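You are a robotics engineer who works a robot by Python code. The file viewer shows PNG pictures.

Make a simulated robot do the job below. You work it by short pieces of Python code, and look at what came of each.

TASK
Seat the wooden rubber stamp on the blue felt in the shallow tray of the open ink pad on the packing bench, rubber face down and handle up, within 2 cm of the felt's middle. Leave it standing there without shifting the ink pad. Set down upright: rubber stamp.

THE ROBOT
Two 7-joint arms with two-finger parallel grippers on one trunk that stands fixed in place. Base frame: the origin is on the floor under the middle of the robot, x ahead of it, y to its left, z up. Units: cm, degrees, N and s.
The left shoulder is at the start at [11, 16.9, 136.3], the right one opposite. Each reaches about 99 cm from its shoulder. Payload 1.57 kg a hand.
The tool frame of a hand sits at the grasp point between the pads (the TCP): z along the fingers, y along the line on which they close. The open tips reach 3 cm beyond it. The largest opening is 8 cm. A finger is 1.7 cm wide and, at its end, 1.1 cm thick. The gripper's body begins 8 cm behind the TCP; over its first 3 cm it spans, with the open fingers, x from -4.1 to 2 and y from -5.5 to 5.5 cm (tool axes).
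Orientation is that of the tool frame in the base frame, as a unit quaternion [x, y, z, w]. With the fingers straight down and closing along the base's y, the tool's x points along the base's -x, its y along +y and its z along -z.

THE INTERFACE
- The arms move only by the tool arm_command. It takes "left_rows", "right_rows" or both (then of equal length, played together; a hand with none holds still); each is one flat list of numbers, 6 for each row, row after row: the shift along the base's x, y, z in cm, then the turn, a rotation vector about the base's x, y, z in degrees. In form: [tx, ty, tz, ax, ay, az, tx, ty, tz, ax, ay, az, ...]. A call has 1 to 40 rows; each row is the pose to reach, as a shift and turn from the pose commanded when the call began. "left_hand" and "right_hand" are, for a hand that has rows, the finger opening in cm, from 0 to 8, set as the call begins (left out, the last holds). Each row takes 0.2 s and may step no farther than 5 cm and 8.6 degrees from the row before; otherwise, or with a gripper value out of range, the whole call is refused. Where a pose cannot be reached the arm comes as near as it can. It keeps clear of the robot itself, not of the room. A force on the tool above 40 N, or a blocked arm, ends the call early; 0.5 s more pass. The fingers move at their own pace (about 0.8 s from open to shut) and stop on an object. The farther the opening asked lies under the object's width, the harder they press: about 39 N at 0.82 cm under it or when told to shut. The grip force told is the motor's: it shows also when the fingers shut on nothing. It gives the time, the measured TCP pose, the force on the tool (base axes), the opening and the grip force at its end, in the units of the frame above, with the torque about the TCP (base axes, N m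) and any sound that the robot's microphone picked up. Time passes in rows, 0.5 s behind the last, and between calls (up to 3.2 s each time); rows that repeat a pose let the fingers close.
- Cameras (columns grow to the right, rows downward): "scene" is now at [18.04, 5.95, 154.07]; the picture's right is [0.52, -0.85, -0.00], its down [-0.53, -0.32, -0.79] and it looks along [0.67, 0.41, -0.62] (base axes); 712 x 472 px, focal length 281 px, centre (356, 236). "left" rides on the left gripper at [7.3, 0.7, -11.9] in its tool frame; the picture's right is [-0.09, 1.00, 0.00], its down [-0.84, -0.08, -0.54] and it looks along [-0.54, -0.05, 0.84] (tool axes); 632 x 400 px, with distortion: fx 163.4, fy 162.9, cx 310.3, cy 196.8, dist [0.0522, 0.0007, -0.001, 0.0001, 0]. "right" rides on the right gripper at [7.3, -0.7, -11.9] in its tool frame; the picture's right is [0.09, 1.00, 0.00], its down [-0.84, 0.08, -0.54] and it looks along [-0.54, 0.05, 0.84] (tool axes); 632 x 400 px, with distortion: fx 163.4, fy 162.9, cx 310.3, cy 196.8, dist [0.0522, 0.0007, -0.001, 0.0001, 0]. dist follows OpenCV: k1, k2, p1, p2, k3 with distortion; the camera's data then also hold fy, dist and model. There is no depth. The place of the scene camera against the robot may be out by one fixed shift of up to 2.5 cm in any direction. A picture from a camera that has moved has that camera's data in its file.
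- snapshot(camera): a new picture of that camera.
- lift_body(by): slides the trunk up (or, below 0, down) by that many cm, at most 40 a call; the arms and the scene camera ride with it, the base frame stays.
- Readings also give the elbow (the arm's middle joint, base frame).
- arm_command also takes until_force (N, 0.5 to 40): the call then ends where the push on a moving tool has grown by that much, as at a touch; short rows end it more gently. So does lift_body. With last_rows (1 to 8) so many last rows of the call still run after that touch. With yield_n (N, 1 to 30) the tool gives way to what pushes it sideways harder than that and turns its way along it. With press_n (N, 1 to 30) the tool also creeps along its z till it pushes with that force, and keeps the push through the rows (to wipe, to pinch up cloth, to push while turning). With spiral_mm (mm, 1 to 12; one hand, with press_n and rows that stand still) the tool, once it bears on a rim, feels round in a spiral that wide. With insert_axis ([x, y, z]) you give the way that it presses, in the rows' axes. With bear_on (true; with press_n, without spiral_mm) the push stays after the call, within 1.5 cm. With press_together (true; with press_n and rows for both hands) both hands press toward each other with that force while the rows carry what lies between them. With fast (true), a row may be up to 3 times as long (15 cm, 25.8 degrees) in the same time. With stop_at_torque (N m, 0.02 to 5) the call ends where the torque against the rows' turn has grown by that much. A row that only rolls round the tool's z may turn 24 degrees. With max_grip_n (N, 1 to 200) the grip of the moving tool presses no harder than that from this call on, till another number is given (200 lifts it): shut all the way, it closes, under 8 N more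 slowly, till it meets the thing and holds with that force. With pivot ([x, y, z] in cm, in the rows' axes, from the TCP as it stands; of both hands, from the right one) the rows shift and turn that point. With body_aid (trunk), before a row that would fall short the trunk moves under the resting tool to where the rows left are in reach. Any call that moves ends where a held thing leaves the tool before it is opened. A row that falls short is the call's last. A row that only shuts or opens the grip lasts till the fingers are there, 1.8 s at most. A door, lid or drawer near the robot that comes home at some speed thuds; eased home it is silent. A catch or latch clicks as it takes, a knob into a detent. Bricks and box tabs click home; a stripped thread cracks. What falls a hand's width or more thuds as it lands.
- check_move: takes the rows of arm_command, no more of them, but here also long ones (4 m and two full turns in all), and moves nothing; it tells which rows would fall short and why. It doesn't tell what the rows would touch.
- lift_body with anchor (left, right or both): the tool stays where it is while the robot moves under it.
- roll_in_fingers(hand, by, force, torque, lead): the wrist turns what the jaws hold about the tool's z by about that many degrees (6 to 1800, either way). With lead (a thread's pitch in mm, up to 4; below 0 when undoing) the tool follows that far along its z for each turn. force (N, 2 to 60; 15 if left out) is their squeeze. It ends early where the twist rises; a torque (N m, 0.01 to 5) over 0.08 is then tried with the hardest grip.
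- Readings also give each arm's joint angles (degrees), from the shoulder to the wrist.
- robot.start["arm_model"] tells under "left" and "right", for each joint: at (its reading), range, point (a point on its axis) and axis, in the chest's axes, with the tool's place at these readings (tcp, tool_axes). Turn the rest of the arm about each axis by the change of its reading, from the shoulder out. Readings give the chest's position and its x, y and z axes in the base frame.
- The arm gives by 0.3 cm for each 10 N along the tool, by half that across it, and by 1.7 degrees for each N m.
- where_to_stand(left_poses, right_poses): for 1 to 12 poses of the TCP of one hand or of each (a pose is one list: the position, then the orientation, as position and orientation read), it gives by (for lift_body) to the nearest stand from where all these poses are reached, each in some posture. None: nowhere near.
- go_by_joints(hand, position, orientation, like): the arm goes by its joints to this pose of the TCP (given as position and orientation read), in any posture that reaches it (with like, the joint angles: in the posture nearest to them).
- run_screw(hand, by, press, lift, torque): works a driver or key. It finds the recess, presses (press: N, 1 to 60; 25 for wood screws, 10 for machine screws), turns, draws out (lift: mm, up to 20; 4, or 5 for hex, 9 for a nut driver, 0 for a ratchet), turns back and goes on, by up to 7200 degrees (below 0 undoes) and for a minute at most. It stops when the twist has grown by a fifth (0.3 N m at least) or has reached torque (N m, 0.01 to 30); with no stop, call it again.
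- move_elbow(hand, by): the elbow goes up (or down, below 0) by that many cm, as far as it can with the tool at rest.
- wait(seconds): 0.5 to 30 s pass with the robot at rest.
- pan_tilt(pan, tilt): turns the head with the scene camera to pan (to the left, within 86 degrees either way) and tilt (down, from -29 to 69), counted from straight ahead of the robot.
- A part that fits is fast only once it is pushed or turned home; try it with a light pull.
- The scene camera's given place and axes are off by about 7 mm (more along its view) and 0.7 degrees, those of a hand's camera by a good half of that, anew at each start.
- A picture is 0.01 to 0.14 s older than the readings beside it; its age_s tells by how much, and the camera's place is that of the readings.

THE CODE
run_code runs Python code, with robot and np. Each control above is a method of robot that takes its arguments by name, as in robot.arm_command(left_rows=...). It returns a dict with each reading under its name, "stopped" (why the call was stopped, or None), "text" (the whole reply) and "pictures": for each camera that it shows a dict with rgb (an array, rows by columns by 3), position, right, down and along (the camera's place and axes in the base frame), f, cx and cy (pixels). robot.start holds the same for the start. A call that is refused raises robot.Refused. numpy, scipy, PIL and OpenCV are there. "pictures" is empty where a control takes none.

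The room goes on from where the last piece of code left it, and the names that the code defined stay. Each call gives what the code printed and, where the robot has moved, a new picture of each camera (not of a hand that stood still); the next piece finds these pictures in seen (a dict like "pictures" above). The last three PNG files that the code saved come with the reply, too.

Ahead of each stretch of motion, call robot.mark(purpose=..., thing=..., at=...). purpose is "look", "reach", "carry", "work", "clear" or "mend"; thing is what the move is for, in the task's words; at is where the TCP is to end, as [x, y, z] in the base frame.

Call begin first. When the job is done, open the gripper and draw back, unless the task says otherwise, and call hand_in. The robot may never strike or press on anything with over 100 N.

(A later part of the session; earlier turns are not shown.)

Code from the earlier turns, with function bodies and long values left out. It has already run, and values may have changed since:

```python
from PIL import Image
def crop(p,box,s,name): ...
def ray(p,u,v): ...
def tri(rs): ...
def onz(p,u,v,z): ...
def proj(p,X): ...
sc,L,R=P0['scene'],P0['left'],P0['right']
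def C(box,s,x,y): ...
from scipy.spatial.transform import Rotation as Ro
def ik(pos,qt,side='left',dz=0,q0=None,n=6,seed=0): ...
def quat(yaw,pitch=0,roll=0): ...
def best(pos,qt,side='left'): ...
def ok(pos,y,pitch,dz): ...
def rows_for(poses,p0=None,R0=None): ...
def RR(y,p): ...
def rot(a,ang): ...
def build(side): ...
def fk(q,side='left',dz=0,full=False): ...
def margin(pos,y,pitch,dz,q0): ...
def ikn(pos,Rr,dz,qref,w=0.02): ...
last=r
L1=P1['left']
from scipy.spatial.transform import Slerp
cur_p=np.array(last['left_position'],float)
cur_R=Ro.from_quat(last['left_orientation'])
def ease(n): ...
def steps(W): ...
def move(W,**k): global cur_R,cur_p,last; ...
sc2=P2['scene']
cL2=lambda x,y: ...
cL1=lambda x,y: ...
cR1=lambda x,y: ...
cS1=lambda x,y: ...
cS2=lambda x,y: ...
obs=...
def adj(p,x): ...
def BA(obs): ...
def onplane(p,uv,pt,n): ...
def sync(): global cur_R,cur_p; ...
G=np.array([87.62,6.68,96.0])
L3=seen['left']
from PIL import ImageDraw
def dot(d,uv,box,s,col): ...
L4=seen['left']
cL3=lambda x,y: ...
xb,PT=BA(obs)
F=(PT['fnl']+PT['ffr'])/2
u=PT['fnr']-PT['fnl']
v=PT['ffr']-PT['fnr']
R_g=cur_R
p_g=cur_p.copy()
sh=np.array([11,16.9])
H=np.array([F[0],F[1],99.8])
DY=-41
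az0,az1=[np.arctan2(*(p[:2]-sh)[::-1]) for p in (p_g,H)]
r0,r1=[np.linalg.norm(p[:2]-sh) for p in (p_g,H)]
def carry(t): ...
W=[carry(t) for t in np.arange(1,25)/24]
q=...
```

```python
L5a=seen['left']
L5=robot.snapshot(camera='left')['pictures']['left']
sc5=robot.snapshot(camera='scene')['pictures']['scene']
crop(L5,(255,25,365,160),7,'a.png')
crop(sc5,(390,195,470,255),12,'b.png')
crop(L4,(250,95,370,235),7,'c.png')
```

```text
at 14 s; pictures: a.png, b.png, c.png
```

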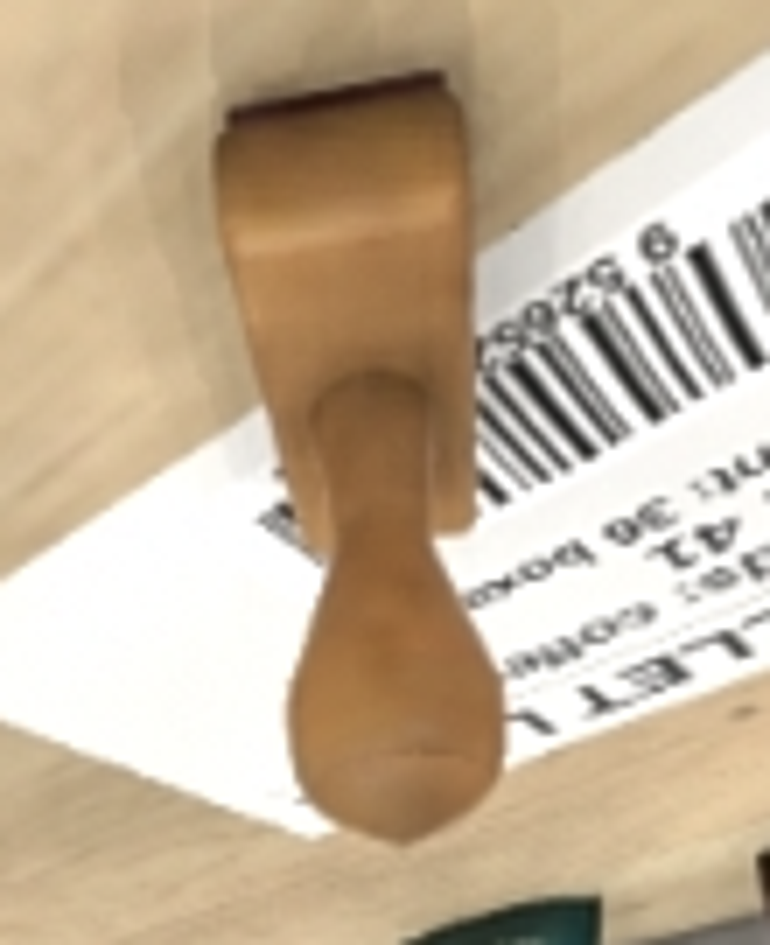

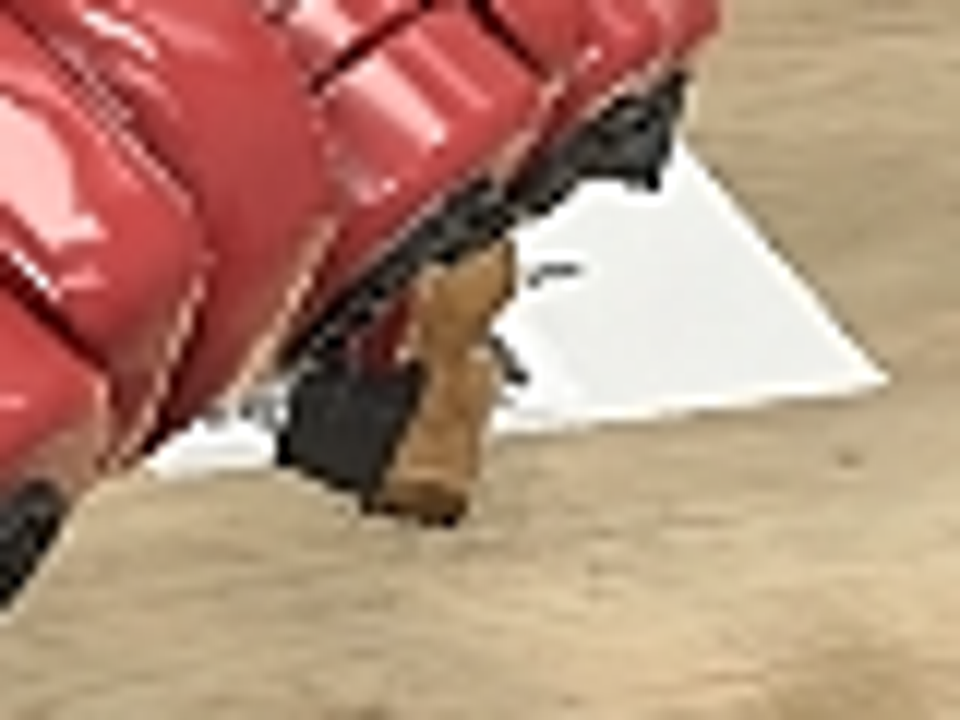

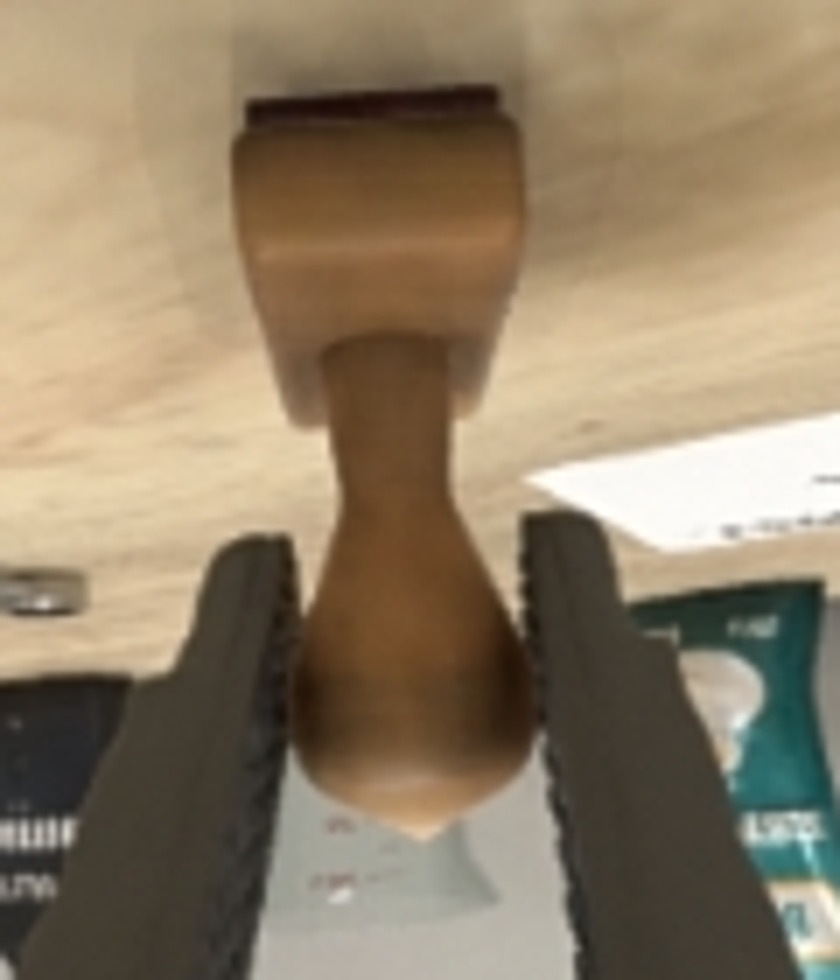

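```python
A5=adj(L5,xb[6:12]);zb=xb[18];cL5=lambda x,y:C((255,25),7,x,y)
a=onz(A5,*cL5(228,110),zb);b=onz(A5,*cL5(445,72),zb);print(a,b,np.linalg.norm(a-b),np.degrees(np.arctan2(*(b-a)[1::-1]))-90)
t=onz(A5,*cL5(402,845),PT['top'][2]);print('top',t)
m0=(PT['rubL']+PT['rubR'])/2;print('old offset',PT['top']-m0)
e=(b-a)/np.linalg.norm(b-a);n=np.array([e[1],-e[0],0]);cen=(a+b)/2+n*np.linalg.norm((PT['top']-m0)[:2]);print('centre',cen)
cs=[onz(A5,*cL5(*uv),zb+1.85) for uv in [(232,258),(462,225),(310,556),(472,530)]];print(np.array(cs),np.mean(cs,0))
for i,j in [(0,2),(1,3)]: print(np.degrees(np.arctan2(*(cs[j]-cs[i])[1::-1])))
for uv in [(288,720),(505,705),(402,845),(333,540),(432,535)]: print(uv,onplane(A5,cL5(*uv),cen,n))
print('label',onz(A5,235,122,zb),PT['labBR'],onz(A5,383.5,17,zb),PT['labBL'])
print('label px in scene',proj(adj(sc5,xb[:6]),PT['labBR']),C((390,195),12,888,380))
print(last['left_orientation'],Ro.from_quat(last['left_orientation']).as_matrix())
```

```text
[87.75 21.67 90.27] [87.25 24.11 90.27] 2.4919898578016757 11.528593290529813
top [90.17 23.34 97.86]
old offset [2.36 0.64 7.58]
centre [89.9  23.37 90.27]
[[87.51 21.55 92.12]
 [87.04 24.11 92.12]
 [92.93 22.68 92.12]
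 [92.32 25.24 92.12]] [89.95 23.39 92.12]
11.746631677470006
12.097464218909721
(288, 720) [90.2  21.91 96.05]
(505, 705) [89.6  24.83 96.22]
(402, 845) [89.91 23.3  97.95]
(333, 540) [90.03 22.72 93.69]
(432, 535) [89.76 24.05 93.81]
label [100.42  13.51  90.27] [100.42  13.69  90.26] [85.98 28.77 90.27] [86.39 29.18 90.27]
label px in scene [463.49 226.34] (463.5, 226.16666666666666)
[-0.072, 0.884, 0.04, 0.46] [[-0.57 -0.16  0.81]
 [-0.09  0.99  0.14]
 [-0.82  0.   -0.57]]
at 14 s; pictures: none, as the robot has not moved
```

```python
sync()
G2=np.array([90.0,23.37,95.8]);h1=16
print([(y,margin(G2,y,-55,-10.3,[10,32,-1,-1,-10,-18,20])) for y in [12,16,20]])
sl=Slerp([0,1],Ro.concatenate([cur_R,RR(h1,-55)]))
ss=[.01,.06,.17,.35,.57,.78,.93,1]
W=[(cur_p+(G2-cur_p)*s,sl(min(1,(i+1)/6))) for i,s in enumerate(ss)]
c=robot.check_move(left_rows=rows_for(W))['text'];print(c)
if c.startswith('every'):
    robot.mark(purpose='mend',thing='rubber stamp',at=G2.tolist())
    move(W,left_hand=5.5)
    L6=last['pictures']['left'];A6=adj(L6,xb[6:12])
    crop(L6,(250,95,370,235),7,'a.png');im=Image.open('a.png');d=ImageDraw.Draw(im)
    Tp=np.array(last['left_position']);TR=Ro.from_quat(last['left_orientation']).as_matrix()
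    for v in [(0,0,0),(0,2.75,0),(0,-2.75,0),(.85,2.75,3),(.85,-2.75,3),(-.85,2.75,3),(-.85,-2.75,3)]: dot(d,proj(A6,Tp+TR@np.array(v)),(250,95),7,'lime')
    for X in [a,b,t]: dot(d,proj(A6,X),(250,95),7,'cyan')
    im.save('a.png')
```

```text
[(12, 2.9), (16, 2.6), (20, 2.2)]
every row is in reach
time: 16.7
left_position: [89.95, 22.98, 95.95]
left_orientation: [-0.126, 0.879, 0.066, 0.456]
left_force: [-0.2, -0.9, 0.5]
left_torque: [-0.03, -0.01, 0.0]
left_grip_width: 5.44
left_gripper_force: 0.1
left_joint angles: [32.4, 31.9, -22.5, -1.0, -30.4, -14.7, 43.7]
left_elbow: [51.12, 20.62, 112.44]
right_position: [65.17, -35.9, 99.61]
right_orientation: [-0.001, 1.0, 0.0, -0.001]
right_force: [0.0, -0.2, 0.2]
right_torque: [0.0, 0.0, 0.0]
right_grip_width: 8.02
right_gripper_force: 0.0
right_joint angles: [55.0, 36.7, -22.4, 3.0, 15.6, -38.5, -5.0]
right_elbow: [45.53, -34.21, 122.36]
left joints allow a turn about the tool's z of: [230.0, -160.0]
trunk travel left (down, up): [-57.3, 31.7]
chest position: [0.5, -0.05, 117.36]
chest axes: [[1.0, -0.0001, -0.0035], [0.0001, 1.0, 0.0005], [0.0035, -0.0005, 1.0]]
head pan, tilt: [31.5, 37.8]
Traceback (most recent call last):
  File "code25", line 12, in <module>
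    L6=last['pictures']['left'];A6=adj(L6,xb[6:12])
       ~~~~~~~~~~~~~~~~^^^^^^^^
KeyError: 'left'
at 17 s; pictures: scene, left
```

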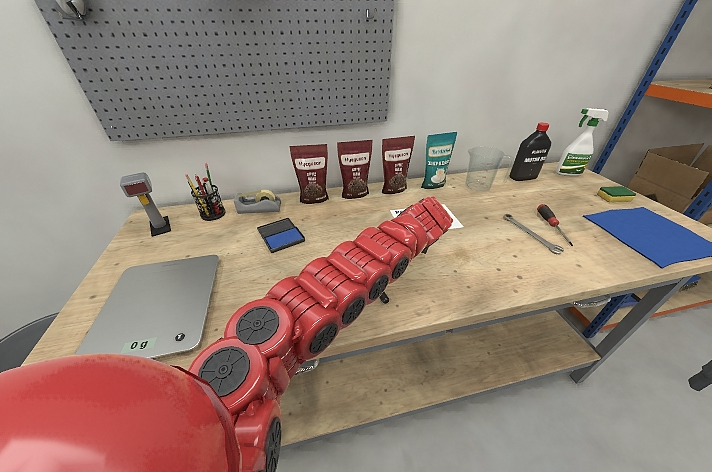

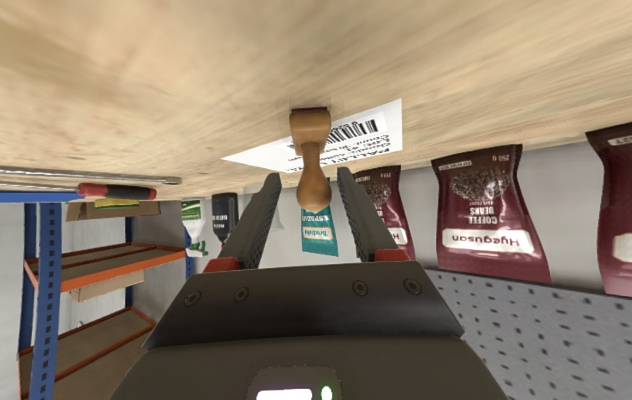

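```python
L6=seen['left'];A6=adj(L6,xb[6:12])
crop(L6,(250,95,370,235),7,'a.png');im=Image.open('a.png');d=ImageDraw.Draw(im)
Tp=np.array(last['left_position']);TR=Ro.from_quat(last['left_orientation']).as_matrix()
for v in [(0,0,0),(0,2.72,0),(0,-2.72,0),(.85,2.72,3),(.85,-2.72,3),(-.85,2.72,3),(-.85,-2.72,3)]: dot(d,proj(A6,Tp+TR@np.array(v)),(250,95),7,'lime')
for X in [a,b,t]: dot(d,proj(A6,X),(250,95),7,'cyan')
im.save('a.png');print(L6['position'],Tp+TR@np.array([7.3,.7,-11.9]))
```

```text
[76.27 19.8  96.7 ] [76.38 19.73 96.83]
at 17 s; pictures: a.png
```

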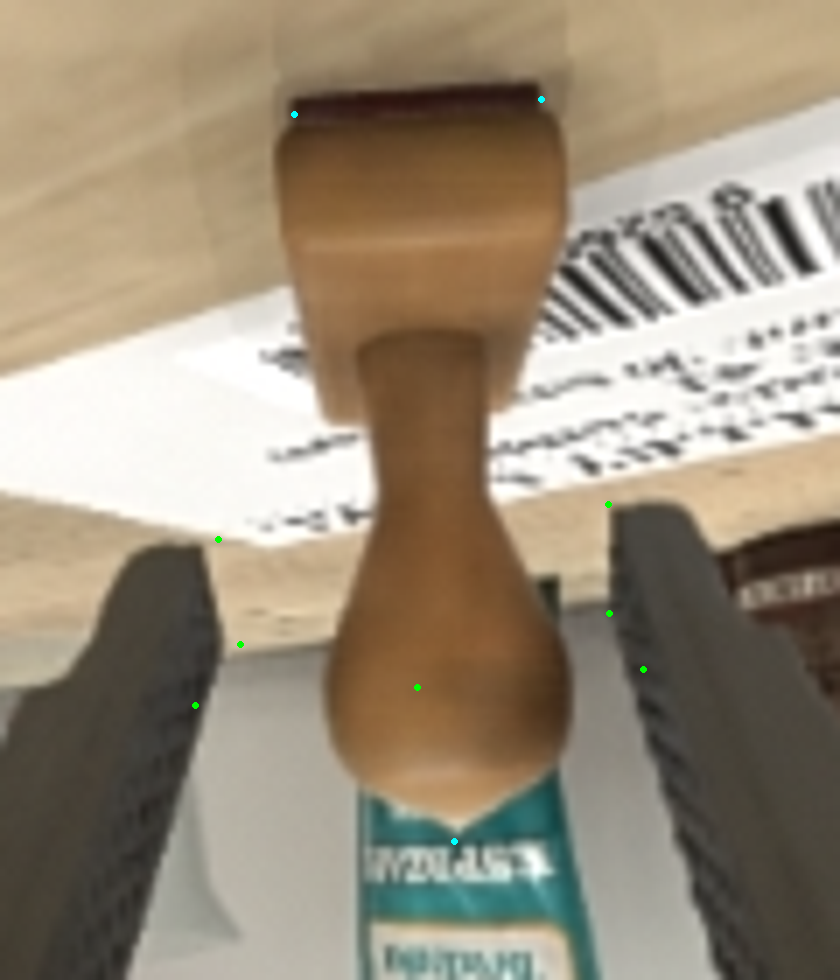

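```python
sync()
G3=cur_p+0.43*TR[:,1]+0.15*np.array([np.cos(np.radians(16)),np.sin(np.radians(16)),0])+[0,0,-0.25]
robot.mark(purpose='mend',thing='rubber stamp',at=G3.tolist())
Rk=cur_R
move([((cur_p+G3)/2,Rk),(G3,Rk)],left_hand=4.3)
print(G3)
if np.linalg.norm(np.array(last['left_position'])-G3)<0.25:
    move([(cur_p,cur_R)],left_hand=0,max_grip_n=36)
L7=robot.snapshot(camera='left')['pictures']['left']
crop(L7,(250,95,370,235),7,'a.png')
```

```text
time: 17.7
left_position: [89.91, 23.42, 95.66]
left_orientation: [-0.125, 0.878, 0.067, 0.458]
left_force: [-0.4, 1.1, -0.8]
left_torque: [0.03, -0.03, 0.02]
left_grip_width: 4.3
left_gripper_force: 0.1
left_joint angles: [32.5, 31.7, -22.3, -1.0, -31.2, -14.5, 43.8]
left_elbow: [50.58, 20.35, 112.22]
right_position: [65.18, -35.88, 99.61]
right_orientation: [-0.001, 1.0, 0.0, -0.002]
right_force: [0.0, 0.1, -0.1]
right_torque: [0.0, -0.02, 0.01]
right_grip_width: 8.02
right_gripper_force: 0.1
right_joint angles: [55.0, 36.7, -22.4, 3.0, 15.6, -38.5, -5.0]
right_elbow: [45.54, -34.06, 122.45]
left joints allow a turn about the tool's z of: [230.0, -160.0]
trunk travel left (down, up): [-57.3, 31.7]
chest position: [0.49, -0.05, 117.36]
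chest axes: [[1.0, 0.0, -0.0035], [0.0, 1.0, 0.0004], [0.0035, -0.0004, 1.0]]
head pan, tilt: [31.5, 37.8]
[89.97 23.43 95.7 ]
time: 18.2
left_position: [89.96, 23.4, 95.68]
left_orientation: [-0.126, 0.878, 0.069, 0.457]
left_force: [0.0, 0.5, 0.1]
left_mean force: [-0.1, -0.26, -0.16]
left_torque: [0.07, 0.05, 0.03]
left_grip_width: 2.92
left_gripper_force: 37.8
left_joint angles: [32.2, 31.8, -22.2, -1.1, -31.1, -14.5, 43.7]
left_elbow: [51.02, 20.53, 112.01]
right_position: [65.19, -35.88, 99.6]
right_orientation: [-0.001, 1.0, 0.0, -0.002]
right_force: [-0.5, -0.4, -0.1]
right_mean force: [0.27, 0.31, -0.21]
right_torque: [-0.01, 0.0, 0.01]
right_grip_width: 8.02
right_gripper_force: 0.0
right_joint angles: [55.0, 36.7, -22.4, 3.0, 15.6, -38.5, -5.0]
right_elbow: [45.54, -34.06, 122.45]
left joints allow a turn about the tool's z of: [230.0, -160.0]
trunk travel left (down, up): [-57.3, 31.7]
chest position: [0.51, -0.05, 117.36]
chest axes: [[1.0, 0.0, -0.0036], [0.0, 1.0, 0.0005], [0.0036, -0.0005, 1.0]]
head pan, tilt: [31.5, 37.8]
at 18 s; pictures: scene, left, a.png
```

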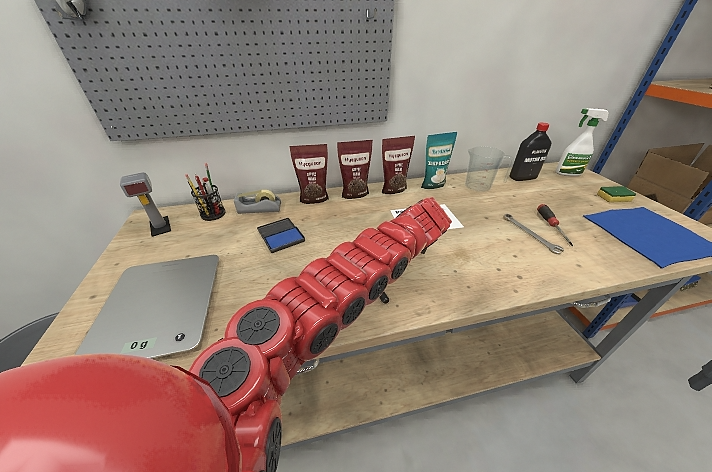

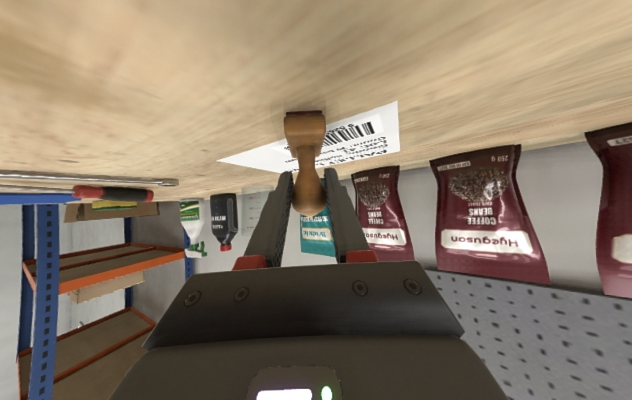

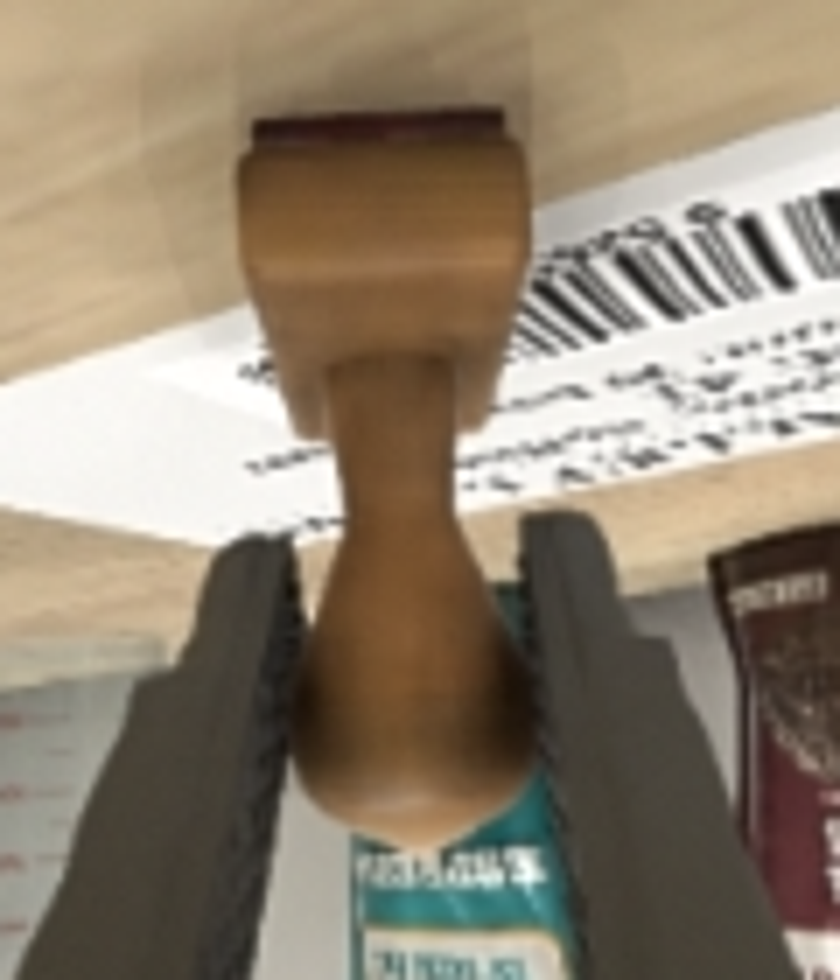

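```python
sync();R_g=cur_R;p_g=cur_p.copy()
H=np.array([F[0],F[1],99.0]);DY=-38
az0,az1=[np.arctan2(*(p[:2]-sh)[::-1]) for p in (p_g,H)];r0,r1=[np.linalg.norm(p[:2]-sh) for p in (p_g,H)]
sm=lambda x:(lambda y:3*y*y-2*y**3)(np.clip(x,0,1))
def carry(t):
    s=sm((t-0.08)/0.92)
    az=az0+(az1-az0)*s;r=r0+(r1-r0)*s+4*s*(1-s)*1.6
    z=p_g[2]+(99.6-p_g[2])*sm(t/.22)+(H[2]-99.6)*sm((t-.8)/.2)
    return np.r_[sh+r*np.array([np.cos(az),np.sin(az)]),z],Ro.from_euler('z',DY*s,degrees=True)*R_g
W=[carry(t) for t in np.arange(1,25)/24]
c=robot.check_move(left_rows=rows_for(W+[(H-[0,0,2.5],W[-1][1])]))['text'];print(steps(W),c)
if c.startswith('every'):
    robot.mark(purpose='carry',thing='rubber stamp',at=H.tolist())
    move(W)
```

```text
(np.float64(3.1193395059834463), np.float64(2.5752748830701746)) every row is in reach
time: 24.2
left_position: [63.71, 59.29, 99.06]
left_orientation: [0.167, 0.871, -0.086, 0.455]
left_force: [0.1, -0.1, -0.2]
left_torque: [-0.01, -0.03, -0.02]
left_grip_width: 2.9
left_gripper_force: 39.0
left_joint angles: [70.3, 27.7, -7.5, 7.0, 51.4, -30.8, -65.8]
left_elbow: [31.13, 52.96, 109.6]
right_position: [65.04, -35.96, 99.65]
right_orientation: [-0.001, 1.0, 0.0, -0.002]
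right_force: [0.4, 0.1, -0.9]
right_torque: [0.0, 0.01, -0.01]
right_grip_width: 8.02
right_gripper_force: 0.1
right_joint angles: [54.6, 36.7, -22.2, 2.9, 15.5, -38.5, -5.1]
right_elbow: [45.54, -34.06, 122.45]
left joints allow a turn about the tool's z of: [100.0, -260.0]
trunk travel left (down, up): [-57.3, 31.7]
chest position: [0.33, 0.13, 117.33]
chest axes: [[1.0, 0.0, -0.0029], [0.0, 1.0, -0.0007], [0.0029, 0.0007, 1.0]]
head pan, tilt: [31.5, 37.8]
at 24 s; pictures: scene, left
```

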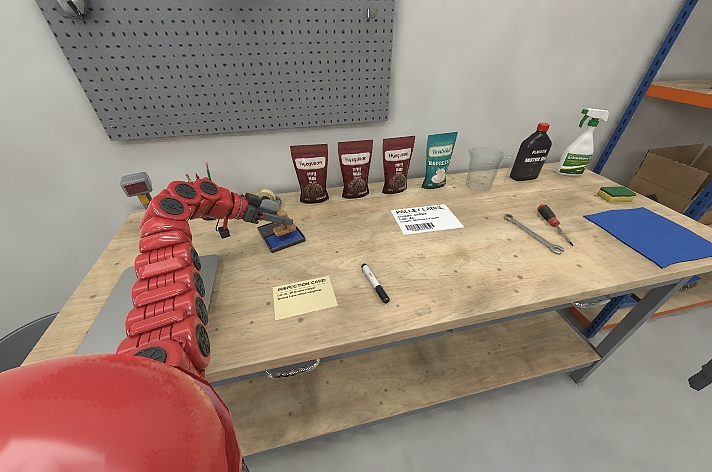

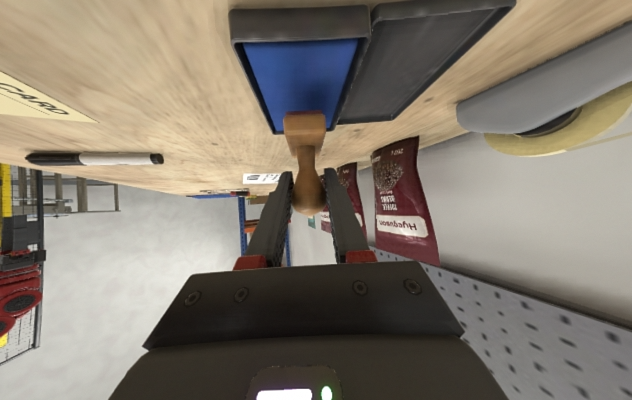

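```python
L8=seen['left'];sc8=seen['scene'];A8=adj(L8,xb[6:12])
crop(L8,(250,95,370,235),7,'a.png')
crop(L8,(220,0,390,150),6,'b.png')
im=Image.open('b.png');d=ImageDraw.Draw(im)
ffl=PT['fnl']+PT['ffr']-PT['fnr']
for X in [PT['fnl'],PT['fnr'],PT['ffr'],ffl,F]: dot(d,proj(A8,X),(220,0),6,'lime')
im.save('b.png')
crop(sc8,(235,190,320,262),11,'c.png')
```

```text
at 24 s; pictures: a.png, b.png, c.png
```

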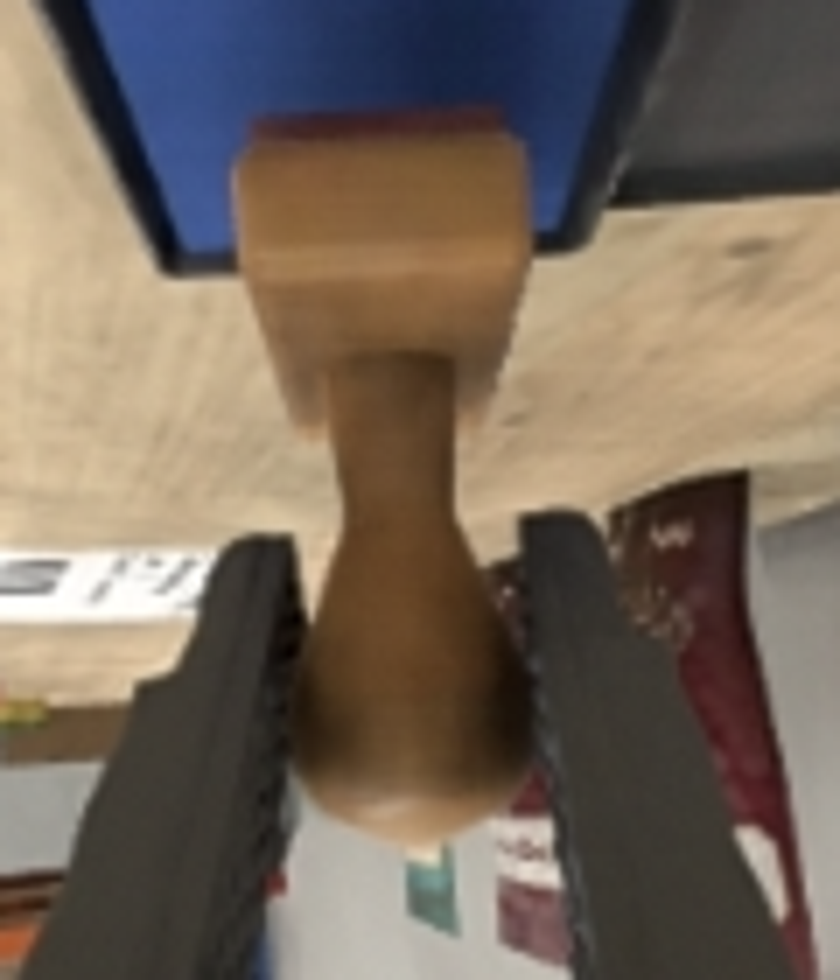

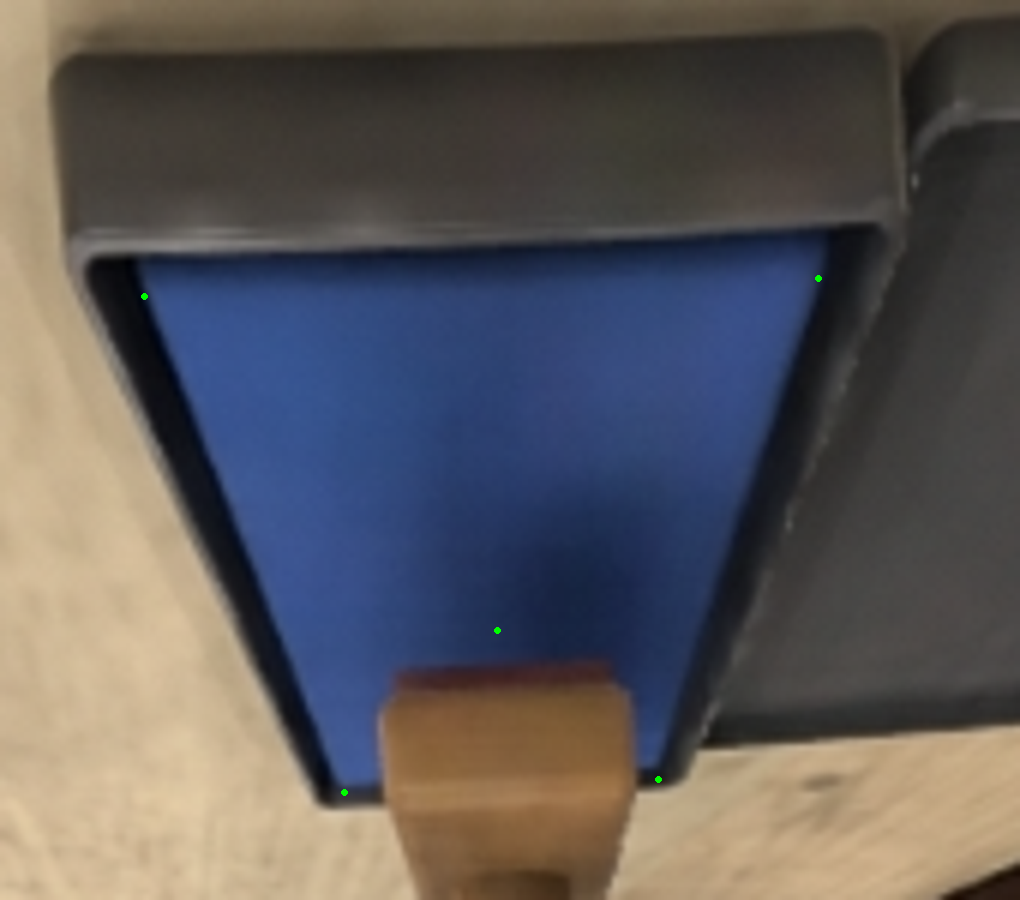

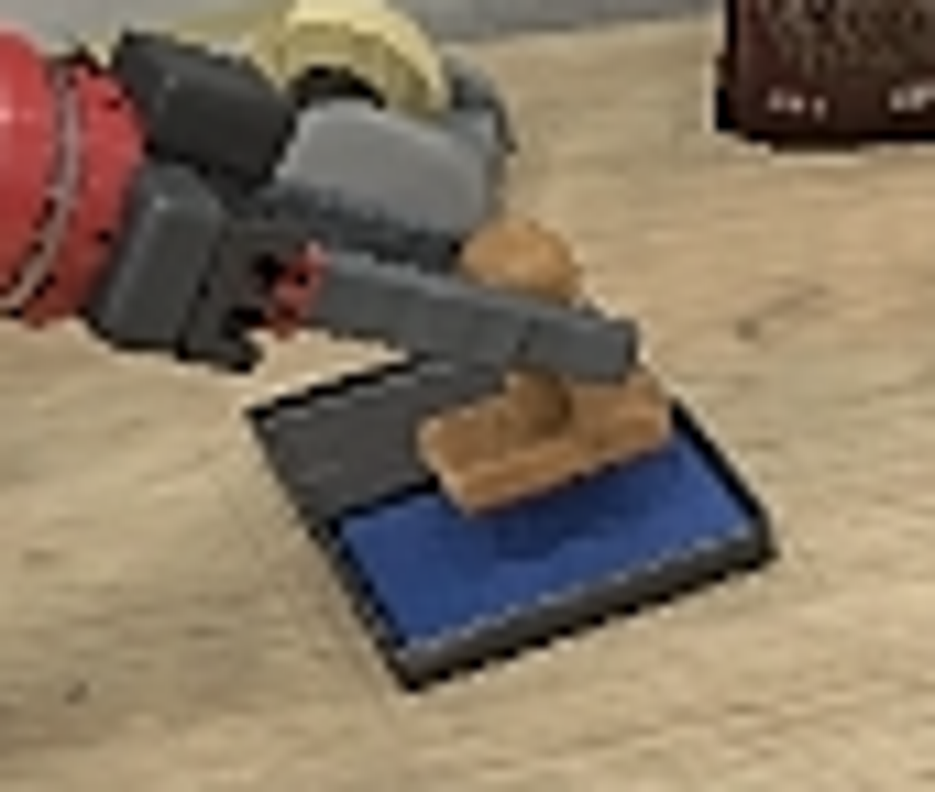

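```python
cL8=lambda x,y:C((220,0),6,x,y)
bl=onz(A8,*cL8(55,58),zb);br=onz(A8,*cL8(890,27),zb);print('bottom near corners',bl,br)
nn=np.array([np.cos(np.radians(-26.2)),np.sin(np.radians(-26.2)),0])
zr=np.mean([onplane(A8,cL8(*uv),bl,nn)[2] for uv in [(70,238),(900,205)]]);print('rim z',zr)
rim=np.array([onz(A8,*cL8(*uv),zr) for uv in [(68,240),(905,207),(688,784),(318,807)]]);print(rim,rim.mean(0))
sync()
base_tool=R_g.inv().apply(np.array([90.05,23.4,zb])-p_g)
base=cur_p+cur_R.apply(base_tool);print('stamp base',base,'tilt',(cur_R*R_g.inv()).as_rotvec(degrees=True))
Fm=(rim.mean(0)+F)/2
dxy=(Fm-base)*[1,1,0];print(Fm,dxy)
if np.linalg.norm(dxy)<0.8:
    zs=[-.5,-1.0,-1.4,-1.7,-1.9,-2.1,-2.3,-2.5,-2.7,-2.9]
    W=[(cur_p+dxy*min(1,(i+1)/3)+[0,0,z],cur_R) for i,z in enumerate(zs)]
    robot.mark(purpose='carry',thing='rubber stamp',at=[float(Fm[0]),float(Fm[1]),96.7])
    move(W,until_force=3)
```

```text
bottom near corners [57.31 58.71 90.27] [60.37 64.84 90.27]
rim z 91.6798593192735
[[57.28 58.68 91.68]
 [60.41 64.88 91.68]
 [70.08 60.22 91.68]
 [66.82 53.77 91.68]] [63.65 59.39 91.68]
stamp base [63.78 59.21 93.65] tilt [ -0.23  -0.09 -38.16]
[63.77 59.29 91.59] [-0.01  0.08 -0.  ]
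time: 26.4
left_position: [63.8, 59.19, 97.13]
left_orientation: [0.166, 0.871, -0.085, 0.454]
left_force: [-0.1, 1.4, 0.6]
left_torque: [-0.04, 0.02, 0.02]
left_grip_width: 2.9
left_gripper_force: 38.8
left_joint angles: [69.6, 27.0, -7.1, 7.0, 51.0, -30.5, -67.5]
left_elbow: [30.77, 52.97, 107.88]
right_position: [65.05, -35.94, 99.65]
right_orientation: [-0.001, 1.0, -0.001, -0.002]
right_force: [0.0, -0.2, -0.4]
right_torque: [0.03, 0.0, 0.03]
right_grip_width: 8.02
right_gripper_force: 0.1
right_joint angles: [54.6, 36.7, -22.2, 2.9, 15.5, -38.5, -5.2]
right_elbow: [45.54, -34.06, 122.45]
left joints allow a turn about the tool's z of: [100.0, -270.0]
trunk travel left (down, up): [-57.3, 31.7]
chest position: [0.33, 0.13, 117.32]
chest axes: [[1.0, 0.0, -0.0029], [0.0, 1.0, -0.0007], [0.0029, 0.0007, 1.0]]
head pan, tilt: [31.5, 37.8]
stopped in row 8 (left hand): the force on the tool changed by as much as was asked; the commanded pose now lies on the row's line, as far along as the tool got
at 26 s; pictures: scene, left
```

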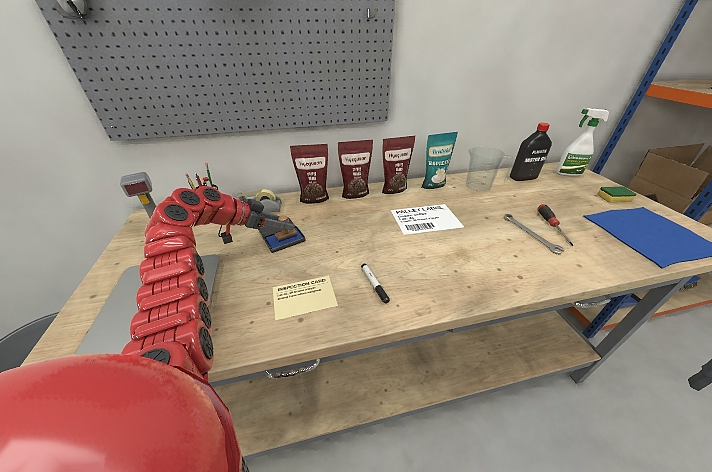

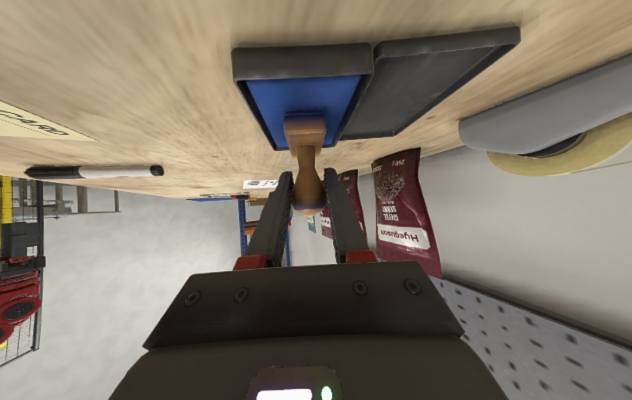

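```python
L9=seen['left'];A9=adj(L9,xb[6:12])
crop(L9,(225,35,385,175),6,'a.png')
crop(seen['scene'],(245,205,320,262),12,'b.png')
r=robot.wait(seconds=1);print({k:r[k] for k in r if k.startswith('left') and ('force' in k or 'pos' in k or 'torque' in k)})
```

```text
{'left_position': [63.8, 59.2, 97.15], 'left_force': [-0.2, -0.5, -1.1], 'left_mean force': [-0.16, 0.24, -0.3], 'left_torque': [-0.01, 0.02, 0.03], 'left_gripper_force': 38.9}
at 27 s; pictures: scene, a.png, b.png
```

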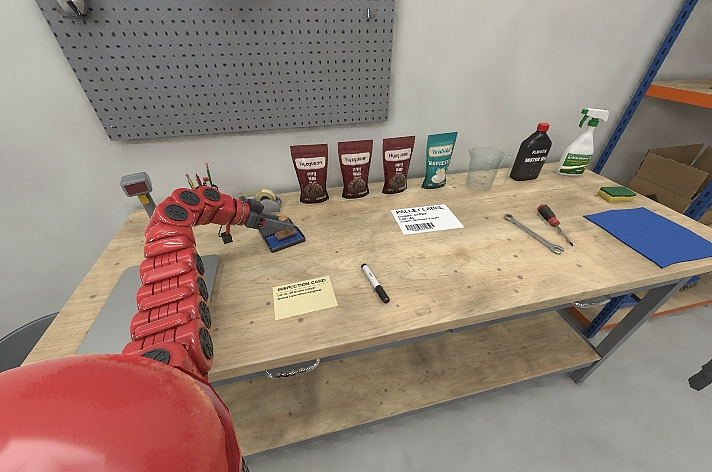

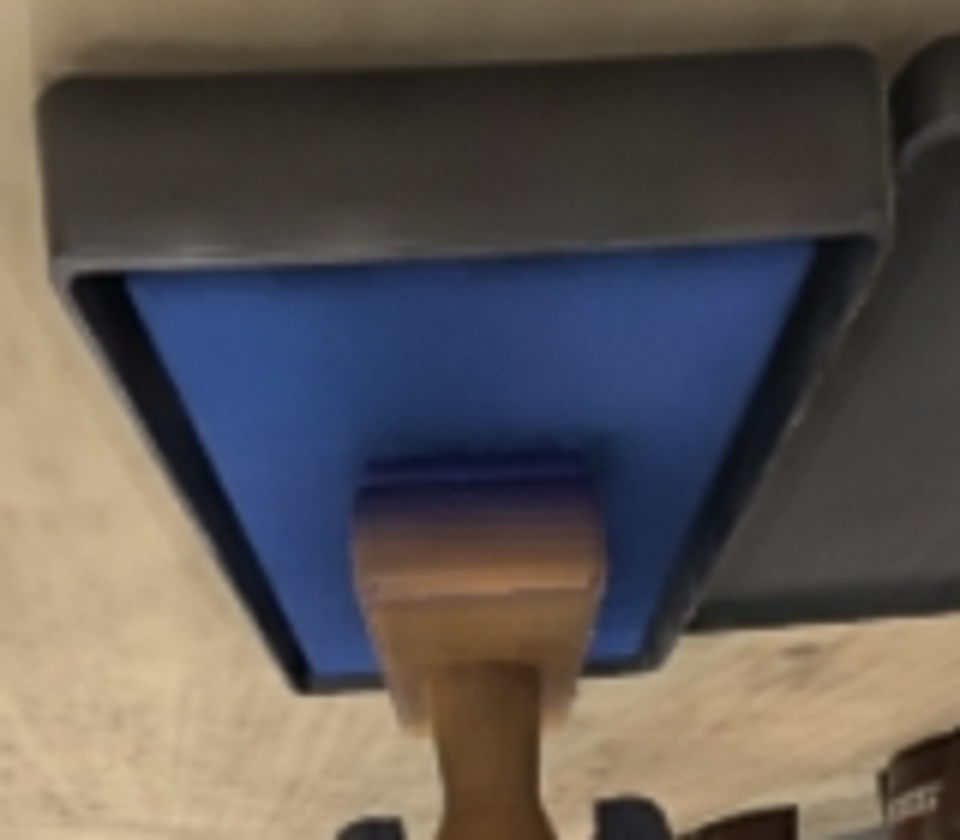

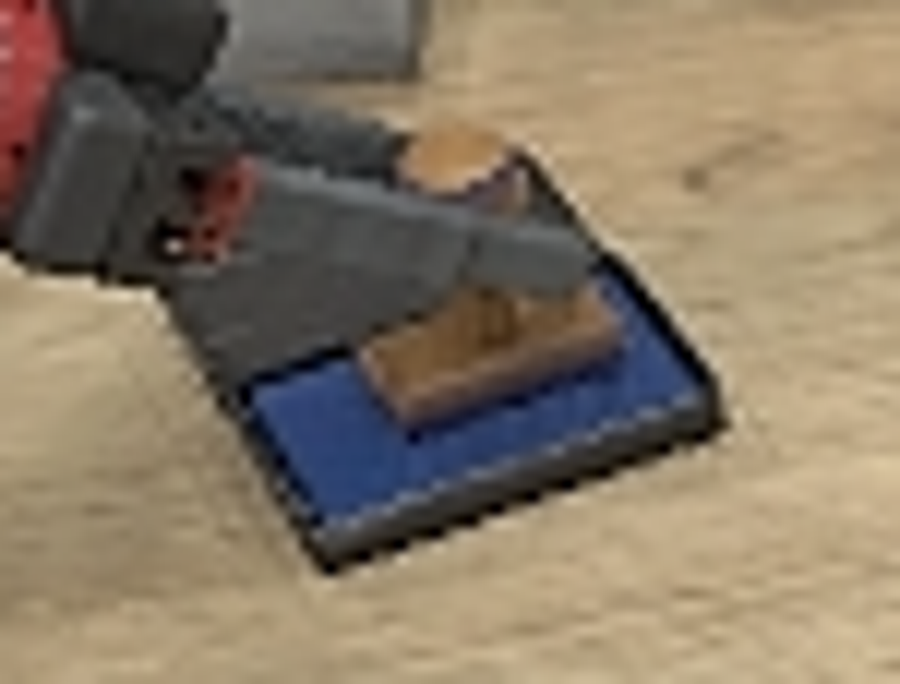

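```python
last=r;sync()
T=cur_p+[0,0,-0.3]
robot.mark(purpose='carry',thing='rubber stamp',at=T.tolist())
move([(cur_p+[0,0,-0.15],cur_R),(T,cur_R)])
```

```text
time: 28.0
left_position: [63.9, 59.1, 97.14]
left_orientation: [0.166, 0.872, -0.084, 0.453]
left_force: [-0.2, 0.4, 4.0]
left_torque: [0.0, 0.1, 0.0]
left_grip_width: 2.9
left_gripper_force: 38.7
left_joint angles: [69.5, 27.0, -7.1, 7.1, 50.9, -30.4, -67.5]
left_elbow: [31.0, 52.97, 107.87]
right_position: [65.15, -35.92, 99.58]
right_orientation: [-0.001, 1.0, 0.0, -0.001]
right_force: [0.6, 0.2, 0.1]
right_torque: [0.02, -0.01, -0.03]
right_grip_width: 8.02
right_gripper_force: 0.0
right_joint angles: [54.6, 36.7, -22.2, 2.9, 15.5, -38.5, -5.2]
right_elbow: [45.54, -34.06, 122.45]
left joints allow a turn about the tool's z of: [100.0, -270.0]
trunk travel left (down, up): [-57.3, 31.7]
chest position: [0.33, 0.11, 117.5]
chest axes: [[1.0, 0.0, -0.0022], [0.0, 1.0, -0.0002], [0.0022, 0.0002, 1.0]]
head pan, tilt: [31.5, 37.8]
at 28 s; pictures: scene
```

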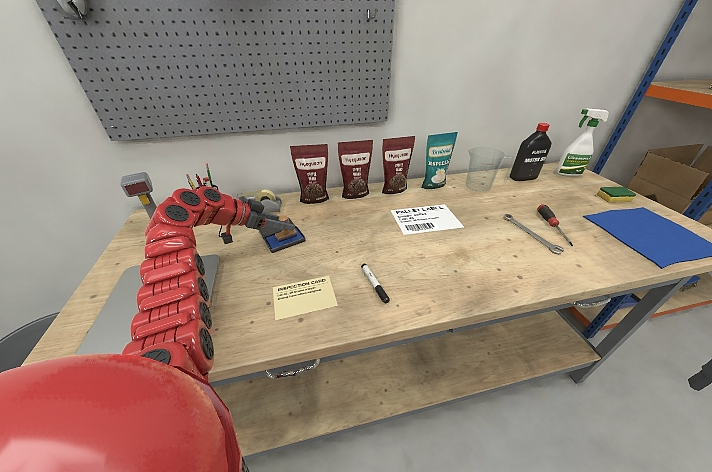

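```python
back=np.array([-np.cos(np.radians(-22)),-np.sin(np.radians(-22)),0])
E=cur_p+back*5+[0,0,11]
W=[(cur_p+(E-cur_p)*s,cur_R) for s in ease(7)]
c=robot.check_move(left_rows=rows_for(W))['text'];print(c)
if c.startswith('every'):
    robot.mark(purpose='clear',thing='rubber stamp',at=E.tolist())
    r=move([(cur_p,cur_R)],left_hand=6.5)
    if r['left_grip_width']>5: move(W)
```

```text
every row is in reach
time: 29.4
left_position: [63.93, 59.23, 97.13]
left_orientation: [0.166, 0.872, -0.085, 0.453]
left_force: [0.5, 0.6, -0.4]
left_mean force: [-0.07, 0.26, 0.01]
left_torque: [0.02, 0.01, -0.03]
left_grip_width: 6.59
left_gripper_force: 0.2
left_joint angles: [69.5, 27.0, -7.1, 7.0, 51.0, -30.5, -67.4]
left_elbow: [30.99, 52.9, 108.24]
right_position: [65.13, -35.81, 99.6]
right_orientation: [-0.001, 1.0, 0.0, -0.001]
right_force: [0.7, 0.0, 1.0]
right_mean force: [-0.11, -0.13, 0.04]
right_torque: [-0.01, 0.01, -0.03]
right_grip_width: 8.02
right_gripper_force: 0.0
right_joint angles: [54.6, 36.7, -22.2, 2.9, 15.5, -38.5, -5.1]
right_elbow: [45.54, -34.06, 122.45]
left joints allow a turn about the tool's z of: [100.0, -270.0]
trunk travel left (down, up): [-57.3, 31.7]
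chest position: [0.37, 0.06, 117.37]
chest axes: [[1.0, 0.0, -0.0028], [0.0, 1.0, -0.0006], [0.0028, 0.0006, 1.0]]
head pan, tilt: [31.5, 37.8]
time: 31.3
left_position: [59.17, 61.1, 107.66]
left_orientation: [0.165, 0.872, -0.085, 0.453]
left_force: [0.2, 0.3, 0.1]
left_torque: [0.02, 0.0, -0.04]
left_grip_width: 6.59
left_gripper_force: 0.0
left_joint angles: [71.7, 30.3, -4.6, 7.7, 57.0, -34.3, -60.4]
left_elbow: [27.72, 54.77, 114.55]
right_position: [65.13, -35.8, 99.61]
right_orientation: [-0.001, 1.0, 0.0, -0.002]
right_force: [-0.1, 0.8, 0.1]
right_torque: [0.0, -0.02, 0.03]
right_grip_width: 8.02
right_gripper_force: 0.0
right_joint angles: [54.5, 36.7, -22.2, 2.9, 15.5, -38.5, -5.2]
right_elbow: [45.54, -34.06, 122.45]
left joints allow a turn about the tool's z of: [110.0, -240.0]
trunk travel left (down, up): [-57.3, 31.7]
chest position: [0.36, 0.07, 117.38]
chest axes: [[1.0, 0.0, -0.0027], [0.0, 1.0, -0.0007], [0.0027, 0.0007, 1.0]]
head pan, tilt: [31.5, 37.8]
at 31 s; pictures: scene, left
```

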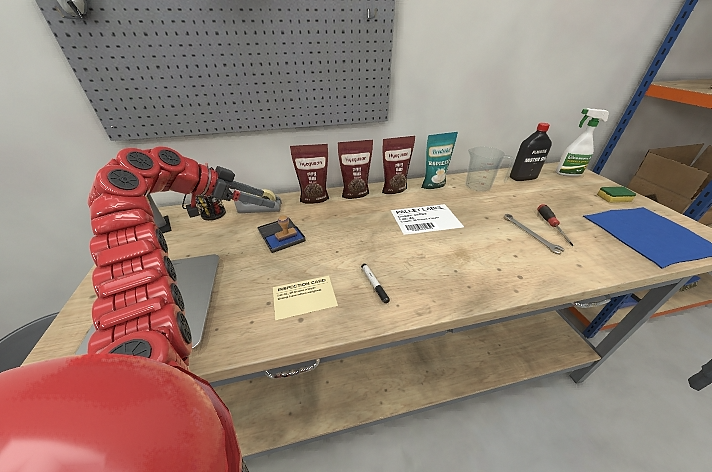

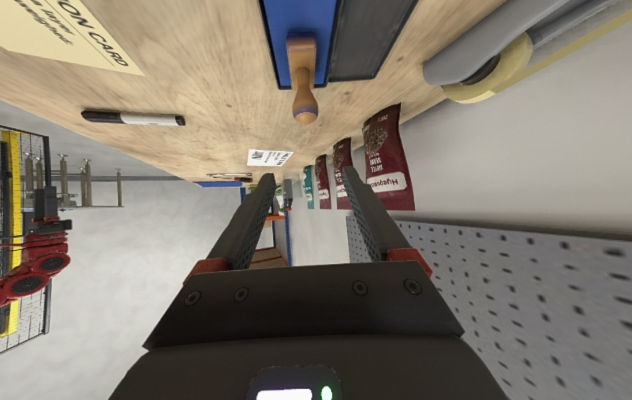

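```python
La=robot.snapshot(camera='left')['pictures']['left'];Aa=adj(La,xb[6:12])
sca=robot.snapshot(camera='scene')['pictures']['scene']
crop(La,(245,0,385,135),7,'a.png');im=Image.open('a.png');d=ImageDraw.Draw(im)
for X in list(rim)+[np.r_[Fm[:2],91.65+7.6]]: dot(d,proj(Aa,X),(245,0),7,'lime')
im.save('a.png')
i1=Image.fromarray(sc2['rgb']).crop((245,205,320,262)).resize((750,570),Image.BICUBIC);i2=Image.fromarray(sca['rgb']).crop((245,205,320,262)).resize((750,570),Image.BICUBIC)
o=Image.new('RGB',(1500,570));o.paste(i1,(0,0));o.paste(i2,(750,0));o.save('b.png')
print('top at',onz(Aa,305.5,123,91.65+7.65),'felt middle',Fm)
```

```text
top at [64.14 58.91 99.3 ] felt middle [63.77 59.29 91.59]
at 31 s; pictures: a.png, b.png
```

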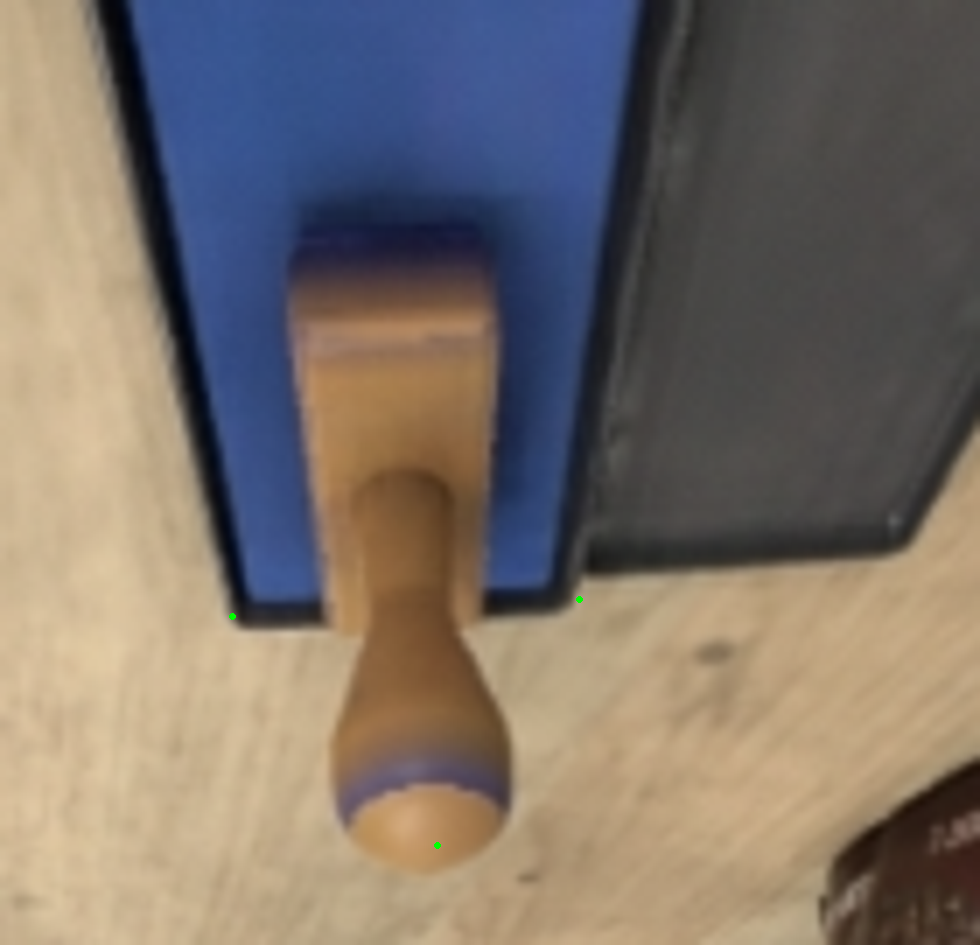

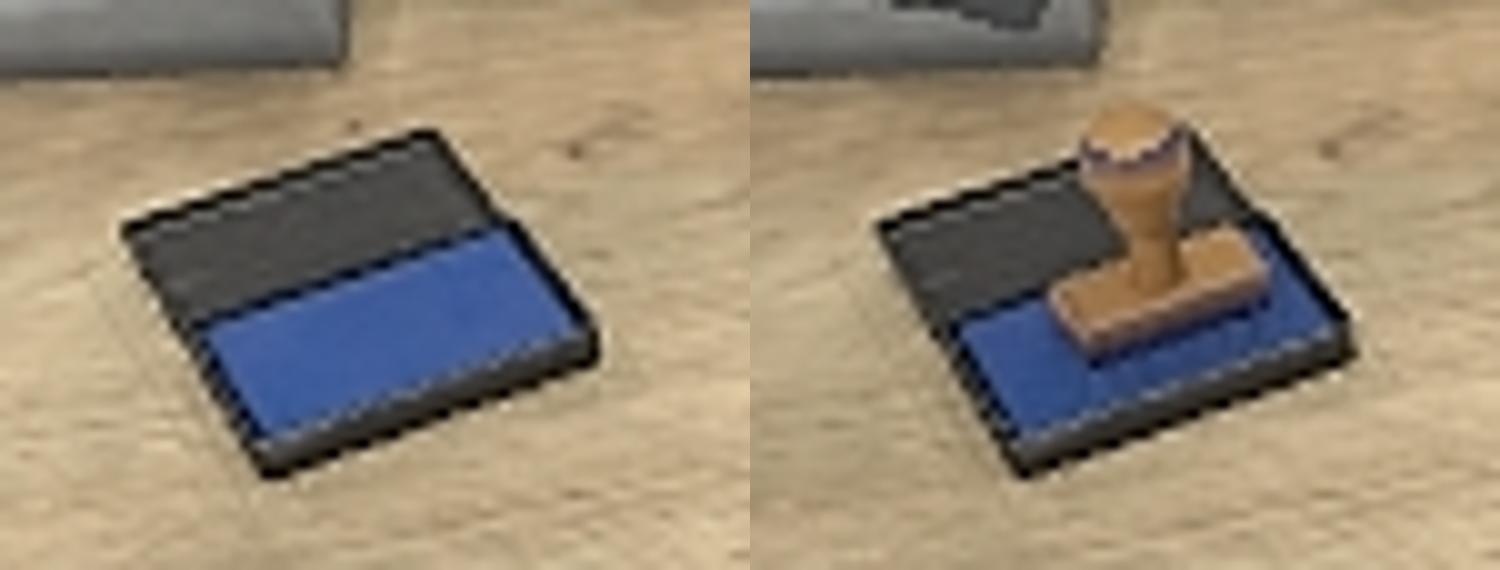

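Request:
hand_in()

```text
Handed in.
```

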